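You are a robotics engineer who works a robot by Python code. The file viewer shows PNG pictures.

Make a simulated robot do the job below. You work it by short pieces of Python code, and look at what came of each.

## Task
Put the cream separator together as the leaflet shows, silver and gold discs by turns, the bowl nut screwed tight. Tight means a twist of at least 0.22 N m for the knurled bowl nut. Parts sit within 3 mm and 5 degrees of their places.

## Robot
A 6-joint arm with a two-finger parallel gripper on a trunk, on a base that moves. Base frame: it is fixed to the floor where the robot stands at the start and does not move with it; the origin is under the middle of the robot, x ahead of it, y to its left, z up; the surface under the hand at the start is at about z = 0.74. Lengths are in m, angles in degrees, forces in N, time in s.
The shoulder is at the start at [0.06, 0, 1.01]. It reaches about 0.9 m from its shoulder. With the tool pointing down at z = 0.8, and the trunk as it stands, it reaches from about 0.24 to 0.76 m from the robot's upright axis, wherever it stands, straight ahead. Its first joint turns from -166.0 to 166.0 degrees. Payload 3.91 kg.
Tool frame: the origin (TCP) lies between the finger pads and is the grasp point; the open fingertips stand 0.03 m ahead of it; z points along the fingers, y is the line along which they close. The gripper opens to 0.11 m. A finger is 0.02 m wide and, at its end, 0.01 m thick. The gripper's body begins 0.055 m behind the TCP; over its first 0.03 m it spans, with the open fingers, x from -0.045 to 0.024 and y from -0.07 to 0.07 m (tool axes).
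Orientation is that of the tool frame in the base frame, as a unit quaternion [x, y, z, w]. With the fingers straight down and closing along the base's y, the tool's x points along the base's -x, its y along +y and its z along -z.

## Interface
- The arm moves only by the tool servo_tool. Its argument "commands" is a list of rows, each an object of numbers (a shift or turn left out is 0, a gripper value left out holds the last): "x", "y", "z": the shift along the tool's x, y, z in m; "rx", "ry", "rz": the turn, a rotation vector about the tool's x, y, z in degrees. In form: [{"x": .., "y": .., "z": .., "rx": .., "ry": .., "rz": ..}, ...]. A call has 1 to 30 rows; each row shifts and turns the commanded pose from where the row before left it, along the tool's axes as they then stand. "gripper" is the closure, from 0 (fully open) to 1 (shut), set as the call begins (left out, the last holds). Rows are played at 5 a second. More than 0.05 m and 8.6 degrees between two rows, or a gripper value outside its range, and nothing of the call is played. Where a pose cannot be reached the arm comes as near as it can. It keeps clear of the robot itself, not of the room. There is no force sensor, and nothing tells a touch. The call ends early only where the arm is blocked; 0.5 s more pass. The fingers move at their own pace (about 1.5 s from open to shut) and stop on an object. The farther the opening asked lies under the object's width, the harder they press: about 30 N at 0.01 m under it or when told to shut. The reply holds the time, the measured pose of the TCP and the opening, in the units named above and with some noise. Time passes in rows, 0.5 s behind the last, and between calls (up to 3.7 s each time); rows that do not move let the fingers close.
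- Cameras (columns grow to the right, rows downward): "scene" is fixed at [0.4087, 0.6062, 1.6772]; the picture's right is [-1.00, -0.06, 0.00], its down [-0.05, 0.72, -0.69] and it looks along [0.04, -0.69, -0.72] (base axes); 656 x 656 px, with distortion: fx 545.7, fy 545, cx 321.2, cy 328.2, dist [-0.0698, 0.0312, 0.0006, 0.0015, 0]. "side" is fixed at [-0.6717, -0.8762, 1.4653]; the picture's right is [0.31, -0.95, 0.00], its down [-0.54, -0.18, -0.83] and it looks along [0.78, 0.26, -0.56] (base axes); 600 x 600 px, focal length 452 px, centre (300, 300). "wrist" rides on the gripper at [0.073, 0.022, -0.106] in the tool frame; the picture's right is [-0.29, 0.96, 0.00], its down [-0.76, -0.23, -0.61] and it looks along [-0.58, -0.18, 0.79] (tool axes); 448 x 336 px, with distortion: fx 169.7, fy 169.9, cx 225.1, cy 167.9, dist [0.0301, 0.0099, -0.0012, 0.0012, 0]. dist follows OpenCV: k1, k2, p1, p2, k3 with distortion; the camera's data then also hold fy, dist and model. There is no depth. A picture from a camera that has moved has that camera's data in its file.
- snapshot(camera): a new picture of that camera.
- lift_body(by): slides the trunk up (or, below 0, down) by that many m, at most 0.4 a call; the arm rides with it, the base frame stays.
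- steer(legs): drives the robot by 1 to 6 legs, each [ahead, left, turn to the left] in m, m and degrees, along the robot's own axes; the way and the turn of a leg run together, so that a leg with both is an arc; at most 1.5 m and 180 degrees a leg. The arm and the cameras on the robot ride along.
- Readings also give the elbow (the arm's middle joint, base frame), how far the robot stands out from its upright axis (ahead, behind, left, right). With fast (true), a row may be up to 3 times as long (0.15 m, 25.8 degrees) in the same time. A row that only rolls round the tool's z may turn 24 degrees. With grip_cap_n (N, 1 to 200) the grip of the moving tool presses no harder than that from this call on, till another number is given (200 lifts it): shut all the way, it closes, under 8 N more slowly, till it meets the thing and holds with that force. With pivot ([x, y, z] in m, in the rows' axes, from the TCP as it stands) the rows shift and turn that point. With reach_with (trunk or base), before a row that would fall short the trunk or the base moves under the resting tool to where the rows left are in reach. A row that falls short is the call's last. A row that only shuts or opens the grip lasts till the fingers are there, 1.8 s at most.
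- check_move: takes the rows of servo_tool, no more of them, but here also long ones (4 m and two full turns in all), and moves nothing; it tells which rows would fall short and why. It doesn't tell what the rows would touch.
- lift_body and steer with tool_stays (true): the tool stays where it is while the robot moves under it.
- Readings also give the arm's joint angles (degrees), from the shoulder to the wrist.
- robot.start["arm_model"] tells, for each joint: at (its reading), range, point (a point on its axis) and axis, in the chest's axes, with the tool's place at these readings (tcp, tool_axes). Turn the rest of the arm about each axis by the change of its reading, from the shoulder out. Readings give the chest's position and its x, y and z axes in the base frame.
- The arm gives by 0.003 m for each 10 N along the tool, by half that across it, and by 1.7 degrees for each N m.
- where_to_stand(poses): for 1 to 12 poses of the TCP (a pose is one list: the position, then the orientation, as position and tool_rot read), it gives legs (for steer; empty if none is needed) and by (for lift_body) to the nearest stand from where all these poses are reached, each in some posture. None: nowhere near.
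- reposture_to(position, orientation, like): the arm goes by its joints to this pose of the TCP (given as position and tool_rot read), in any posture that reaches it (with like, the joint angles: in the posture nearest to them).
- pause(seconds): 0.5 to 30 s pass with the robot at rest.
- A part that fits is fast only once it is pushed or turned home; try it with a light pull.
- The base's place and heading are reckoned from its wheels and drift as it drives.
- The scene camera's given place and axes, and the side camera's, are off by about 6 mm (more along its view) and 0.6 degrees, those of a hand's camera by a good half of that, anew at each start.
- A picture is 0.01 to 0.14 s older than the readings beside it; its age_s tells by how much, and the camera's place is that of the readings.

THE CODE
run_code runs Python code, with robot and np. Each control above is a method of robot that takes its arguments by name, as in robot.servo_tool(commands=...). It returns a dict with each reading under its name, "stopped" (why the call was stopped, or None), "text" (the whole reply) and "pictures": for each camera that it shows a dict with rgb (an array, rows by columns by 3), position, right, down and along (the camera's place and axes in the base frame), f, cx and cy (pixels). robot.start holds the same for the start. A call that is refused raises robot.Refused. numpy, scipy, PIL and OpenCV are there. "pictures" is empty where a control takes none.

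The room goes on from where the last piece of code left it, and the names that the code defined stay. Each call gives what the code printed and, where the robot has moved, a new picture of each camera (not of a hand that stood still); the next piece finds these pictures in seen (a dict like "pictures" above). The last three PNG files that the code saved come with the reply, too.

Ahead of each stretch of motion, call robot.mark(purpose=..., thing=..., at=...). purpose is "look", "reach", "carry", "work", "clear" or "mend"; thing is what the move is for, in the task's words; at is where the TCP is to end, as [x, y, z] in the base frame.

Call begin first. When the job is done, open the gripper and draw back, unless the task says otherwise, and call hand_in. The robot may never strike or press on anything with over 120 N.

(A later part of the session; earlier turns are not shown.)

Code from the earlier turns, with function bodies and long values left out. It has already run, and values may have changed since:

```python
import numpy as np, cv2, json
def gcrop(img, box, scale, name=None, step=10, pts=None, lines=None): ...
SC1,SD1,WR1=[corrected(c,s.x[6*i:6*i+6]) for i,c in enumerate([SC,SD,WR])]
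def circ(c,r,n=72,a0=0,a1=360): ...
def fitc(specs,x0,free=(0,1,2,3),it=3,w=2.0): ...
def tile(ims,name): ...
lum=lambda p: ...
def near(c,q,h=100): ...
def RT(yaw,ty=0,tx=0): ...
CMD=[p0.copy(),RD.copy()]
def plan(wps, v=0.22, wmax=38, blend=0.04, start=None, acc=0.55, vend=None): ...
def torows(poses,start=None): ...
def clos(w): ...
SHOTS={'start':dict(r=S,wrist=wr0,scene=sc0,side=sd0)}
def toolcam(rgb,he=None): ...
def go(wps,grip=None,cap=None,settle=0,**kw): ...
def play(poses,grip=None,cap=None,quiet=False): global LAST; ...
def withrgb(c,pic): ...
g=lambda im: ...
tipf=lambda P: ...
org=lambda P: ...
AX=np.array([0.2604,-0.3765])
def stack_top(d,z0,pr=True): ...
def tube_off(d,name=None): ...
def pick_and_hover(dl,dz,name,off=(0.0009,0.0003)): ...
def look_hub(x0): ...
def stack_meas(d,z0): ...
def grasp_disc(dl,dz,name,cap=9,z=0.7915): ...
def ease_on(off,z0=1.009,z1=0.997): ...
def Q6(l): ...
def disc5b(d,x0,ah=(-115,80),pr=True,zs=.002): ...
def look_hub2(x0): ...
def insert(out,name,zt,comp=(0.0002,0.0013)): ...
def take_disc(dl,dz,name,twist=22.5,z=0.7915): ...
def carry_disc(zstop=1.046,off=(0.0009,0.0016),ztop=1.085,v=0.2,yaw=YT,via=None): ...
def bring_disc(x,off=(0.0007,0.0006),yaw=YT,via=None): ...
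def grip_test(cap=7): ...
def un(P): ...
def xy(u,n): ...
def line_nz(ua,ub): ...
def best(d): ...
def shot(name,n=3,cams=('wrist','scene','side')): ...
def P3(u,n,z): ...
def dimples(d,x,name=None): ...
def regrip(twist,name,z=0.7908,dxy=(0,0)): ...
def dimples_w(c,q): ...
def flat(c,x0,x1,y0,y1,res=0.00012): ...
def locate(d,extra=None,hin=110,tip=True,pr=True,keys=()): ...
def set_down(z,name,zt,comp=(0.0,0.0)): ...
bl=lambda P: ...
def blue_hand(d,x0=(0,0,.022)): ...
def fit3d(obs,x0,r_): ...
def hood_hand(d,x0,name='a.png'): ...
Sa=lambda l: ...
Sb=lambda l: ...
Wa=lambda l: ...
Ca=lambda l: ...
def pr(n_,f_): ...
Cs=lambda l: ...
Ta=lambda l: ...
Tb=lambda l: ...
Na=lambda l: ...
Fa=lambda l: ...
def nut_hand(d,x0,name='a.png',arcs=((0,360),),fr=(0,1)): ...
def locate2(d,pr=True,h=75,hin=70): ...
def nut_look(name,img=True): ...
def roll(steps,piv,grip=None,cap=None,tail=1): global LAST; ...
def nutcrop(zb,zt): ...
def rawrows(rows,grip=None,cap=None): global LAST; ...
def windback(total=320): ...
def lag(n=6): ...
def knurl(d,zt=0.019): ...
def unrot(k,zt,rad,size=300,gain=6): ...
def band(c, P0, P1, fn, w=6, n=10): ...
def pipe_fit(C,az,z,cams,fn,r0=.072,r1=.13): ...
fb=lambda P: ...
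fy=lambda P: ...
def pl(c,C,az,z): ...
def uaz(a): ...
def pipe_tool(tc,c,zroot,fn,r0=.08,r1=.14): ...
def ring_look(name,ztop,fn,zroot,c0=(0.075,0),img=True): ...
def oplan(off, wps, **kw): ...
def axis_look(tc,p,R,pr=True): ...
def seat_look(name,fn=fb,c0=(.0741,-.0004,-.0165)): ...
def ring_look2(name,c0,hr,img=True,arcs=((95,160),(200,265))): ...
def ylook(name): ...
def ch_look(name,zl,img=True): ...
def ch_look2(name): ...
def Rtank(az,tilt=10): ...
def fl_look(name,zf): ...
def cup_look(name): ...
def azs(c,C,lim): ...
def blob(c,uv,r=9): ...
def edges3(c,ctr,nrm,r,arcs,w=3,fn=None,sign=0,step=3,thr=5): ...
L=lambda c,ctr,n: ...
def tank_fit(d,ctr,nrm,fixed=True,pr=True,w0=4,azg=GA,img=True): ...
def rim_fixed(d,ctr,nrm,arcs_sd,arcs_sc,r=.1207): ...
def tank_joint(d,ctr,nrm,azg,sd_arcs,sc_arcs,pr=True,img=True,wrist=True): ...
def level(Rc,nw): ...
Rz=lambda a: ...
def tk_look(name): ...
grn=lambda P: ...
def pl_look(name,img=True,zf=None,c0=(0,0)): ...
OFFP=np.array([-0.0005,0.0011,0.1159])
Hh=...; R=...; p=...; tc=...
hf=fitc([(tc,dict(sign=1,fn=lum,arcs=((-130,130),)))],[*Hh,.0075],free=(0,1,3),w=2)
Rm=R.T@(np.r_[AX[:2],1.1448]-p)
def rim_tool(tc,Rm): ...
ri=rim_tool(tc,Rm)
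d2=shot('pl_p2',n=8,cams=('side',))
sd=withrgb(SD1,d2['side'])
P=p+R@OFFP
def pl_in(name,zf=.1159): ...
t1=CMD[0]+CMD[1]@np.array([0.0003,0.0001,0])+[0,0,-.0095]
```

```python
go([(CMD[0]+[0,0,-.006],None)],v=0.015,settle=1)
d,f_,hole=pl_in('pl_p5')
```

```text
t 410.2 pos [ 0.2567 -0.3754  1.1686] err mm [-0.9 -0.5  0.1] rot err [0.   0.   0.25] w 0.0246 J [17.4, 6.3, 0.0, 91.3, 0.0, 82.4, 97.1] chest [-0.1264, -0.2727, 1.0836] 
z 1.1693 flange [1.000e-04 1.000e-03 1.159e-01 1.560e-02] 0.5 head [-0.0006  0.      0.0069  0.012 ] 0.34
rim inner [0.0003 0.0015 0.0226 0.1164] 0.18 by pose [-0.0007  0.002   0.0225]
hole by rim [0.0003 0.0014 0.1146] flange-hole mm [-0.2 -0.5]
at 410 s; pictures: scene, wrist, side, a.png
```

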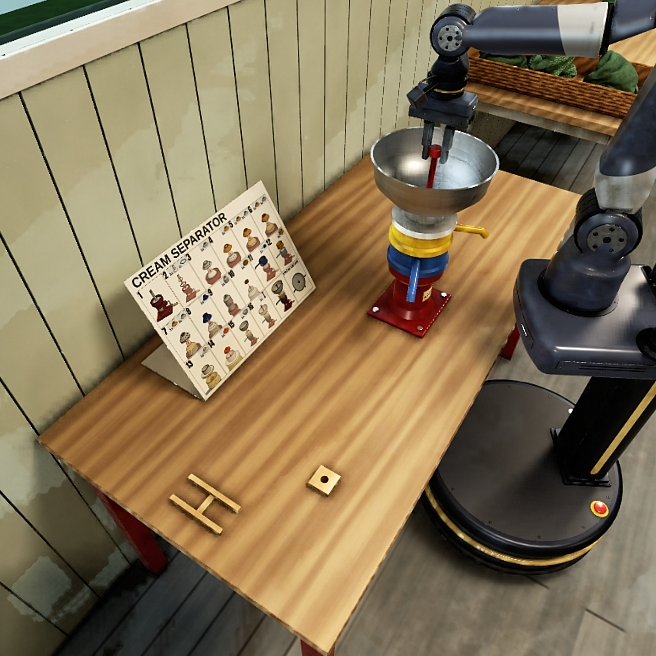

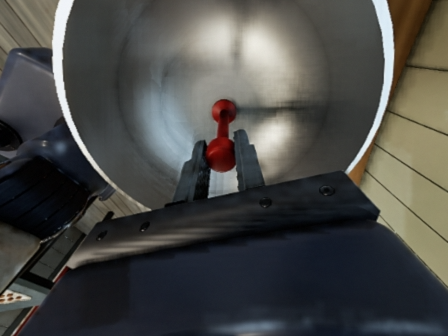

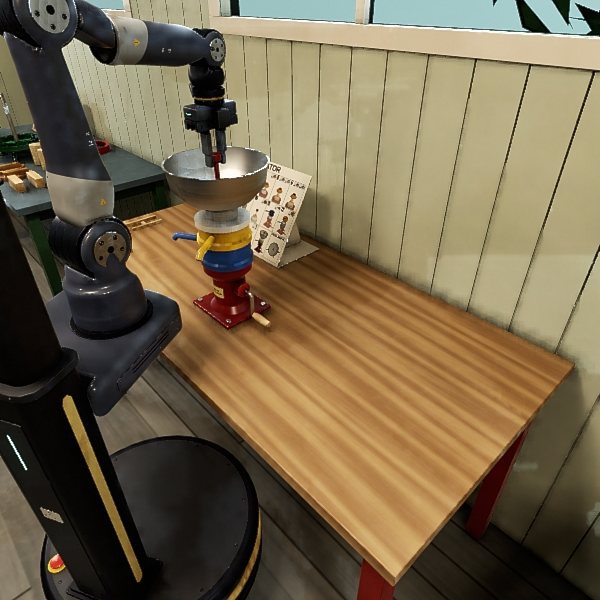

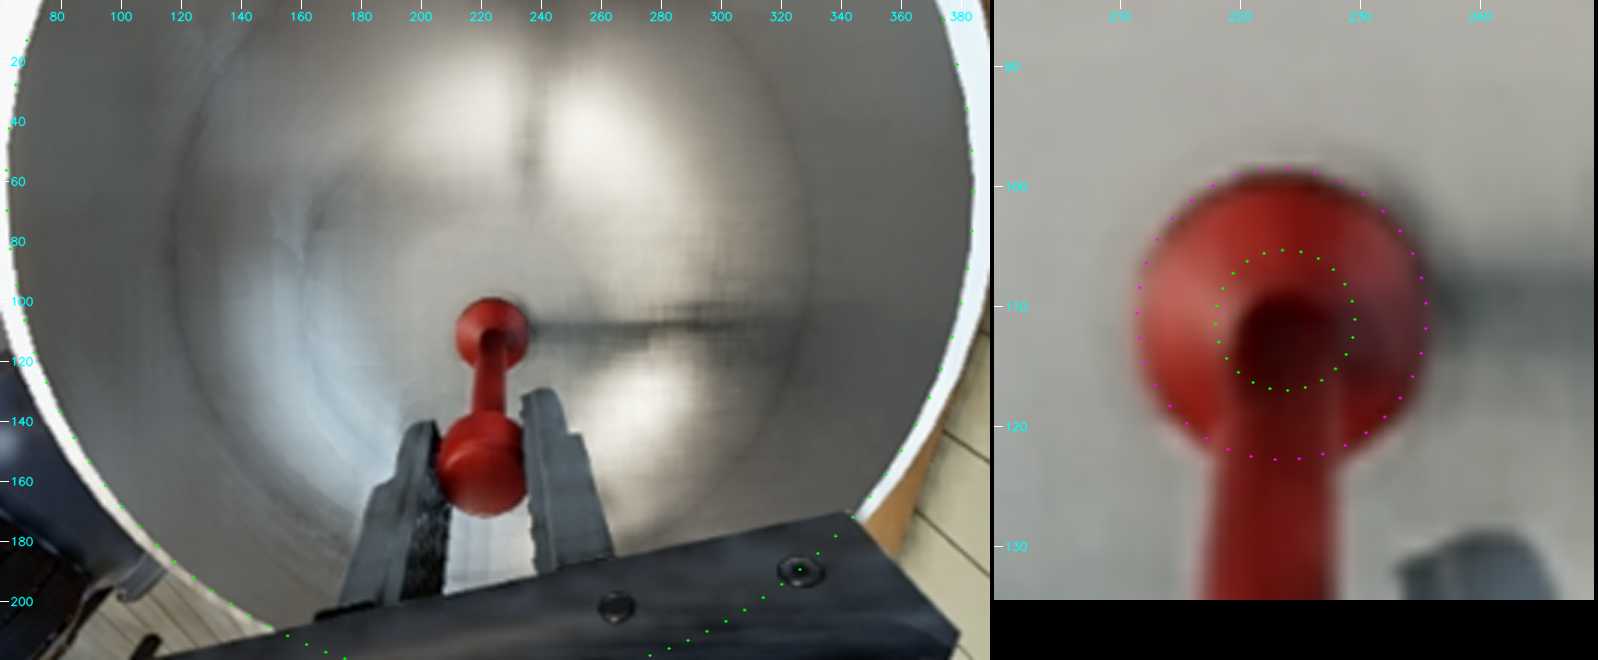

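```python
robot.mark(purpose='work',thing='plug',at=(CMD[0]+[0,0,-.001]).round(4).tolist())
go([(CMD[0]+[0,0,-.0035],None)],v=0.012,settle=1)
d,f_,hole=pl_in('pl_p6')
```

```text
t 410.9 pos [ 0.2572 -0.3755  1.1683] err mm [-0.4 -0.6  3.3] rot err [-0.1  -0.06  0.25] w 0.0246 J [17.3, 6.4, 0.0, 91.2, -0.1, 82.2, 97.2] chest [-0.1267, -0.2727, 1.0838] 
z 1.1692 flange [0.     0.0003 0.1159 0.0156] 0.53 head [-0.0007  0.      0.0069  0.012 ] 0.34
rim inner [0.0003 0.0008 0.0225 0.1164] 0.22 by pose [-0.0008  0.0013  0.0224]
hole by rim [0.0004 0.0006 0.1145] flange-hole mm [-0.4 -0.3]
at 411 s; pictures: scene, wrist, side, a.png
```

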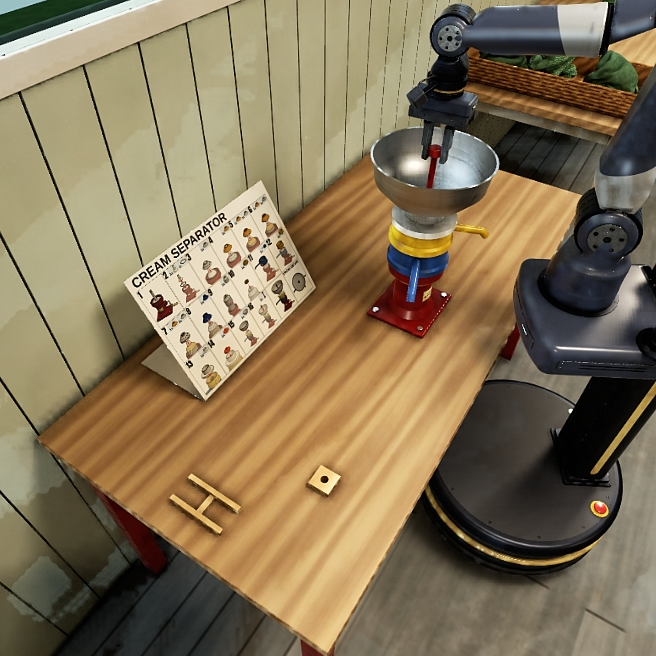

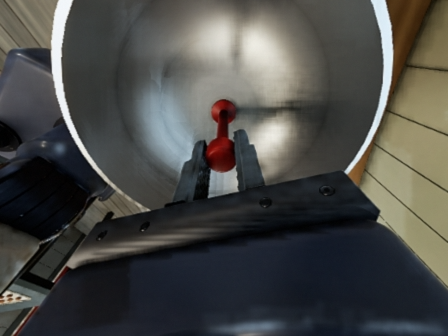

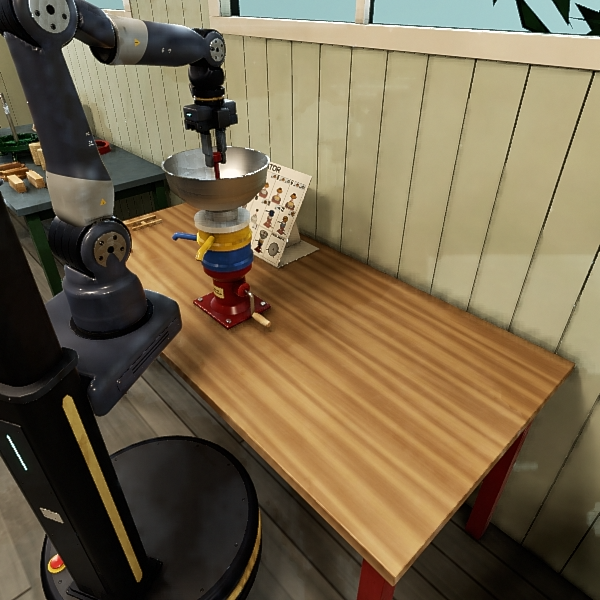

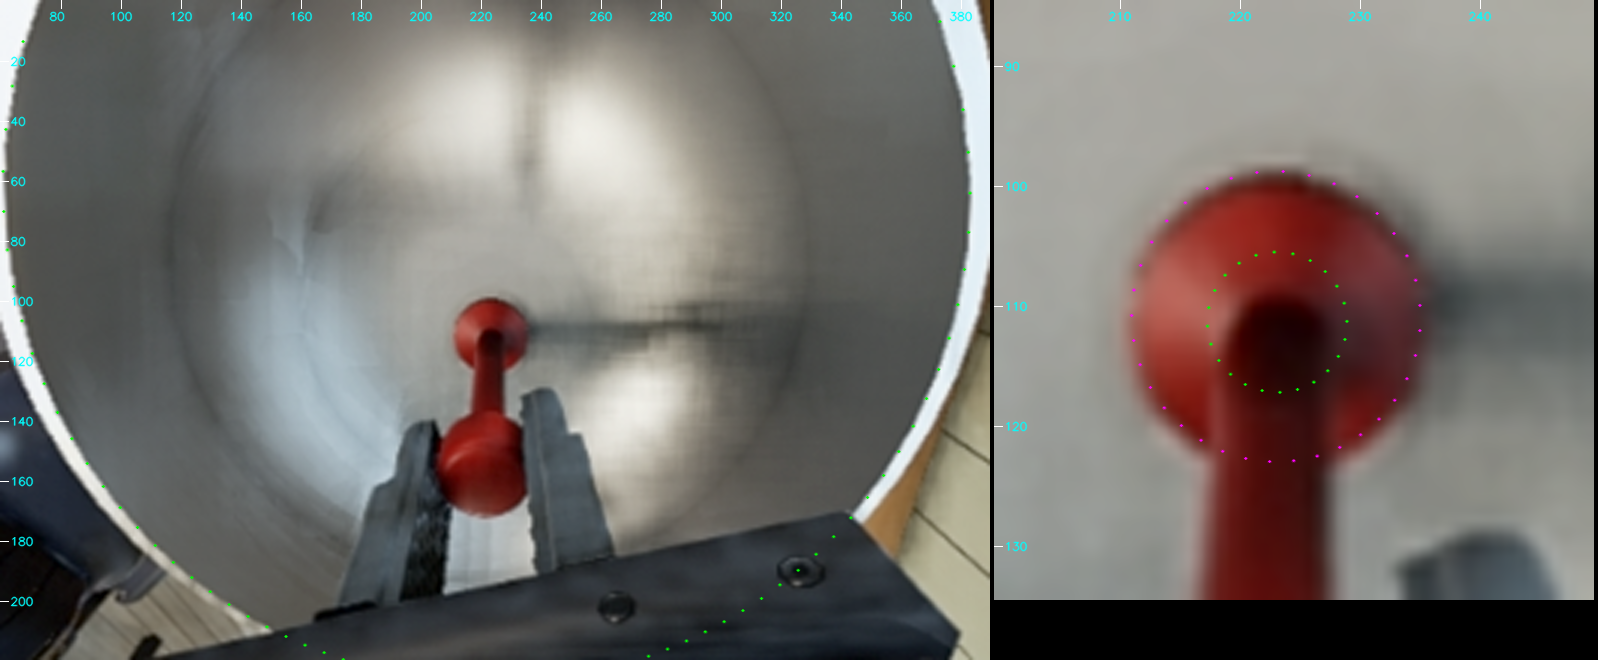

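```python
robot.mark(purpose='clear',thing='plug',at=[0.22,-0.15,1.24])
play([(CMD[0]+[0,0,.003],CMD[1])])
rawrows([dict(rz=0.)],grip=clos(0.06),cap=200)
d,f_,hole=pl_in('pl_r')
tc=toolcam(d['wrist']['rgb'])
h=fitc([(tc,dict(sign=1,fn=grn,arcs=((95,265),)))],[0,0,.0069,.0124],free=(0,1),w=3); print('head',h[0].round(4),h[1])
```

```text
t 411.3 pos [ 0.2578 -0.3764  1.1678] err mm [ 0.2 -1.5 -0.2] rot err [-0.1  -0.06  0.25] w 0.0246 J [17.4, 6.3, 0.0, 91.2, -0.1, 82.3, 97.1] chest [-0.1263, -0.2727, 1.0835] 
t 412.1 pos [ 0.2562 -0.3762  1.1685] err mm [-1.4 -1.3  0.5] rot err [0.13 0.22 0.35] w 0.0597 J [17.5, 6.5, 0.0, 91.2, 0.1, 82.4, 96.9] chest [-0.1263, -0.2726, 1.0836] 
z 1.1685 flange [-1.000e-04  1.000e-04  1.159e-01  1.560e-02] 0.62 head [-0.0014  0.      0.0069  0.012 ] 0.11
rim inner [0.0003 0.0012 0.0217 0.1164] 0.31 by pose [-0.0004  0.0019  0.0217]
hole by rim [0.0003 0.0014 0.1137] flange-hole mm [-0.3 -1.3]
head [-0.001   0.      0.0069  0.0124] 0.20665112862668467
at 412 s; pictures: scene, wrist, side, a.png
```

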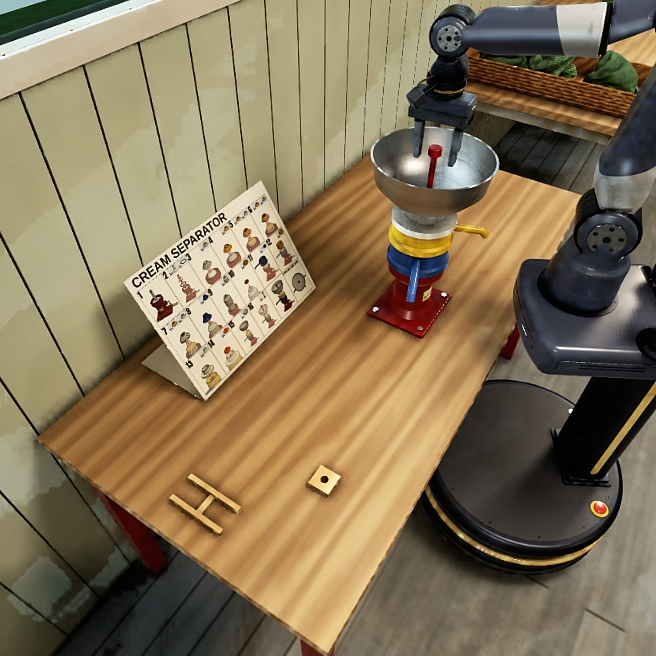

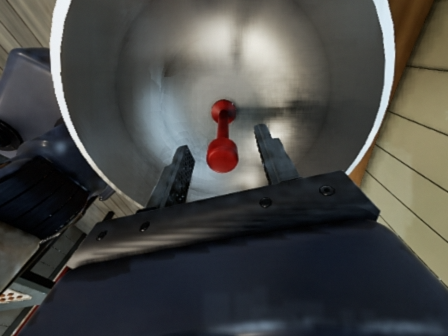

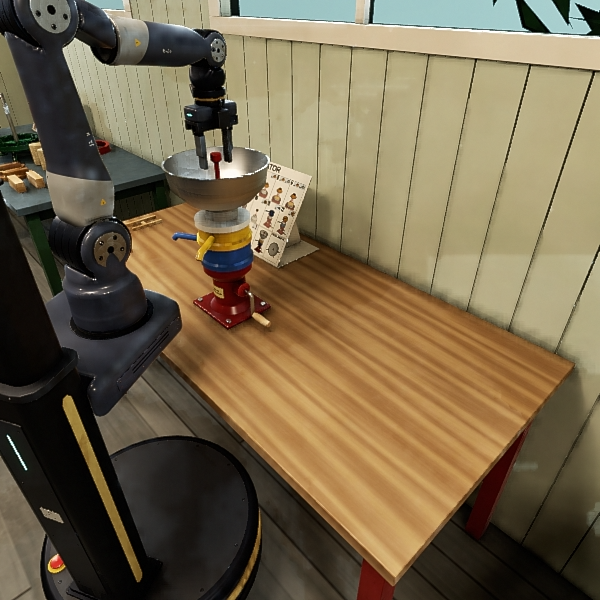

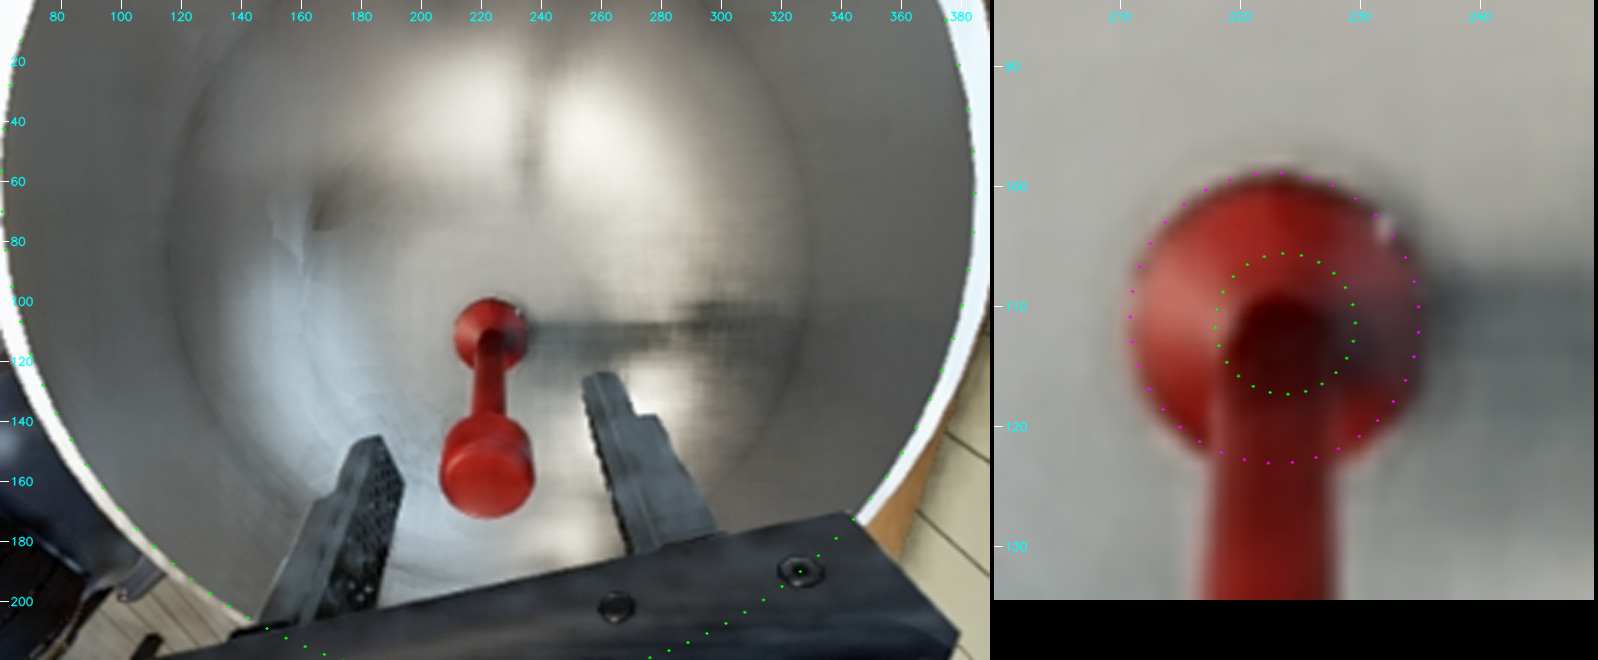

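```python
p0=CMD[0].copy(); end=np.array([0.13,-0.04,1.25])
ps=plan([(p0+[0,0,.08],None),(end,RT(-100))],v=0.2,wmax=39,blend=.035,acc=.45)
t=robot.check_move(commands=torows(ps[:30]))['text'][:200]; print(len(ps),t)
if t.startswith('every'):
    robot.mark(purpose='clear',thing='cream separator',at=end.tolist())
    play(ps+[ps[-1]],grip=0.0)
d=shot('final',n=10); sc=withrgb(SC1,d['scene']); sd=withrgb(SD1,d['side'])
r=tank_joint(d,np.r_[AX[:2],1.1448],[0,0,1],0,((-70,70,'near'),(110,240,'far')),((-80,70,'near'),(-165,-85,'in')),wrist=False,img=False)
print('tank rim-axis',((r[0][:2]-AX[:2])*1000).round(1))
lid=fitc([(sd,dict(sign=-1,fn=lambda P:P[:,2],arcs=near(sd,AX,70))),(sc,dict(sign=-1,fn=lambda P:P[:,2],arcs=near(sc,AX,80)))],[*AX[:2],.996,.0689],free=(0,1,2),w=1.5); print('lid bottom',((lid[0][:2]-AX[:2])*1000).round(1),lid[0][2].round(4),round(lid[1],2))
ys=fitc([(sd,dict(sign=-1,fn=lambda P:P[:,0],arcs=near(sd,AX,70))),(sc,dict(sign=-1,fn=lambda P:P[:,0],arcs=near(sc,AX,70)))],[*AX[:2],.947,.0689],free=(0,1,2),w=1.5); print('yellow bottom',((ys[0][:2]-AX[:2])*1000).round(1),ys[0][2].round(4),round(ys[1],2))
bs=fitc([(sd,dict(sign=-1,fn=fb,arcs=near(sd,AX,70))),(sc,dict(sign=-1,fn=fb,arcs=near(sc,AX,70)))],[*AX[:2],.890,.0689],free=(0,1,2),w=1.5); print('blue bottom',((bs[0][:2]-AX[:2])*1000).round(1),bs[0][2].round(4),round(bs[1],2))
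pipe_fit(AX,80.8,.930,[(sc,5),(sd,4)],fb,r0=.08,r1=.14)
pipe_fit(AX,180.8,.977,[(sc,5),(sd,4)],fy,r0=.08,r1=.12)
axl=np.array([[*AX[:2],z] for z in np.arange(1.10,1.166,.008)])
tile([gcrop(g(sd.rgb),(155,135,285,335),5,step=20,lines=[sd.proj(axl)]),gcrop(g(sc.rgb),(360,118,505,340),4,step=20,lines=[sc.proj(axl)])],'a.png')
s0=SHOTS['start']
tile([s0['scene']['rgb'],sc.rgb],'b.png')
```

```text
13 every row is in reach
t 415.4 pos [ 0.1302 -0.0406  1.2511] err mm [ 0.2 -0.6  1.1] rot err [-0.07  0.09 -0.14] w 0.1097 J [-49.6, -0.4, 0.0, 83.8, 0.1, 96.6, 149.5] chest [-0.1278, -0.2723, 1.0834] 
n [70, 59, 75, 40] rim [ 0.2598 -0.3763  1.1447] tilt [-0.26 -0.22] cost 50.2 in tool [-0.3086  0.1845  0.1061] [-0.0049 -0.0054 -1.    ]
tank rim-axis [-0.6  0.2]
lid bottom [-0.7  0.4] 0.9961 0.22
yellow bottom [ 0.4 -0.3] 0.9479 0.23
blue bottom [-0.3 -1.2] 0.8906 0.26
az 80.9 z 0.9281 slope -0.029 rms 0.61 diam [np.float64(0.0128), np.float64(0.0137)]
az 180.8 z 0.9774 slope -0.142 rms 0.57 diam [np.float64(0.0143), np.float64(0.0108)]
at 415 s; pictures: scene, wrist, side, a.png, b.png
```

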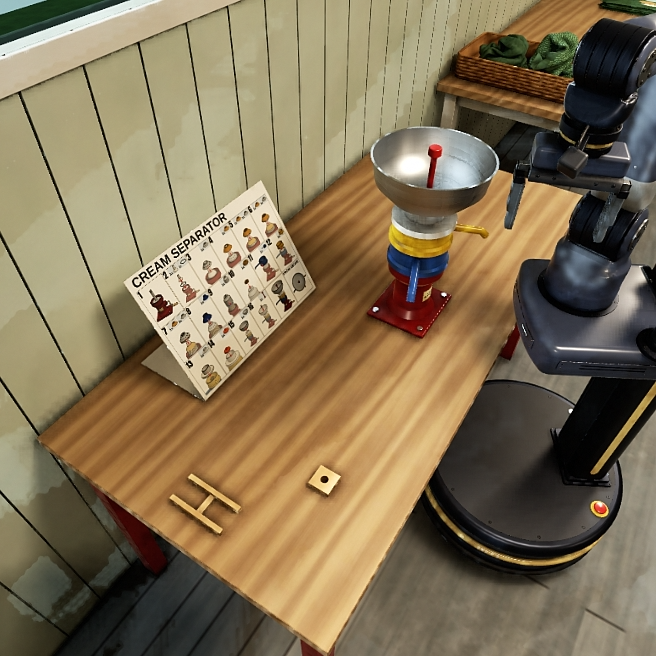

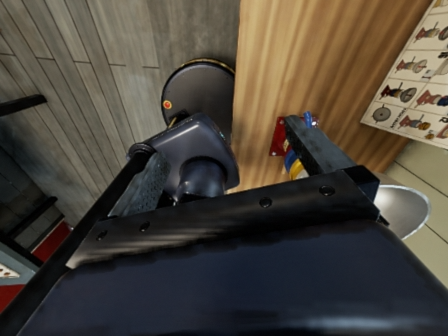

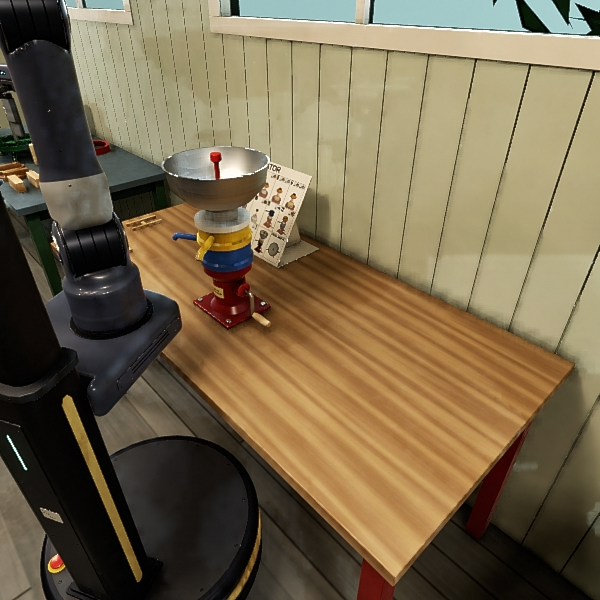

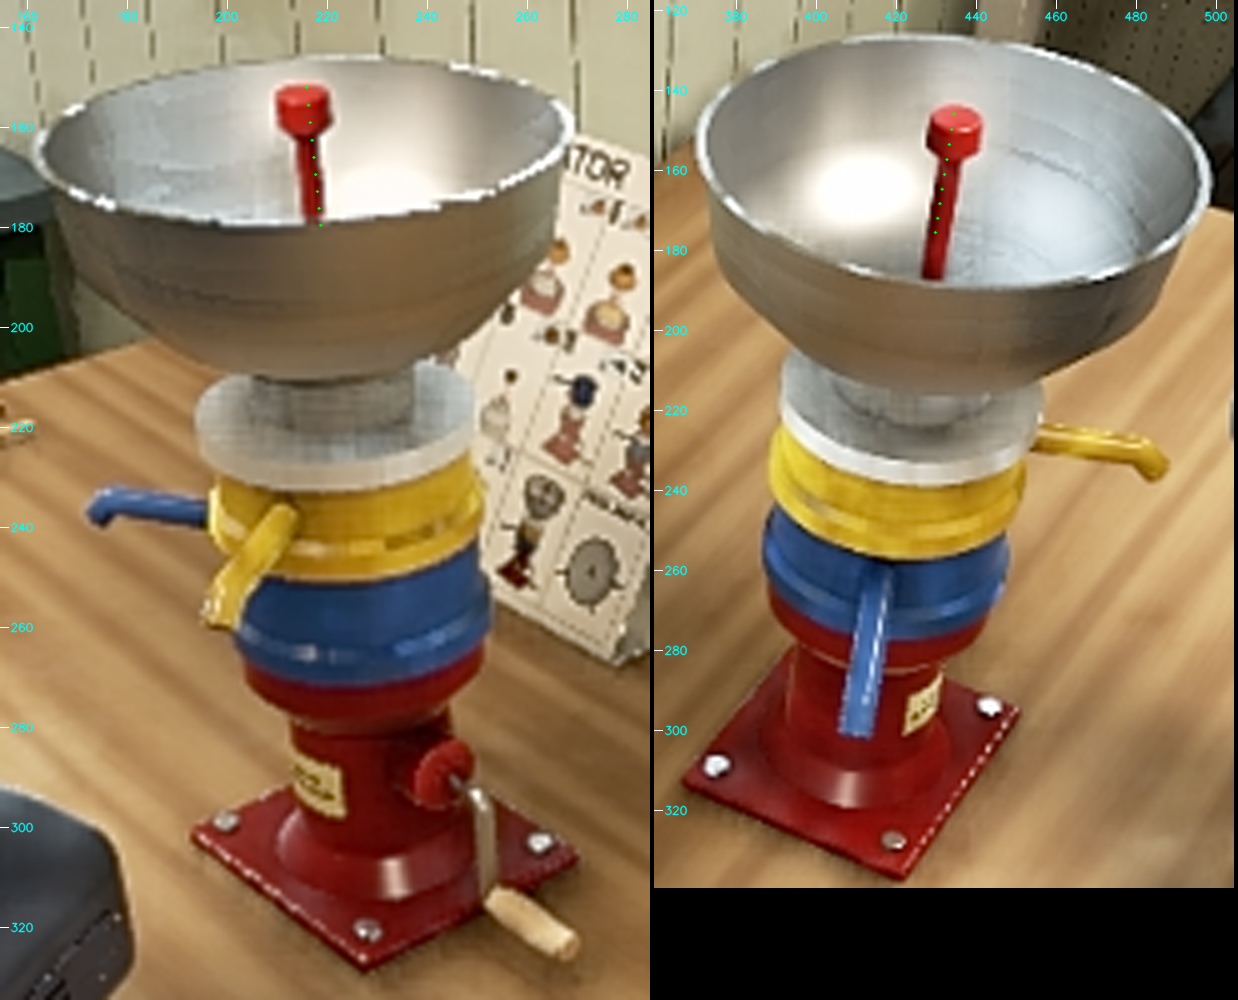

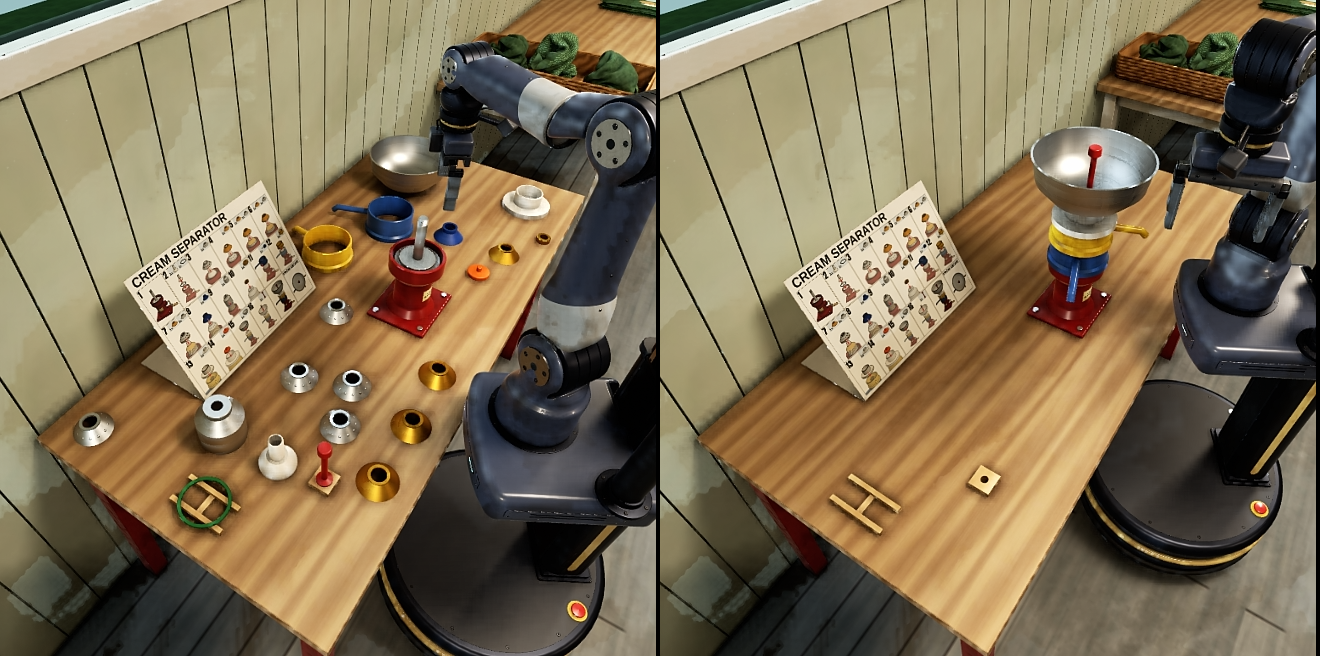

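Request:
hand_in()

```text
Handed in.
```

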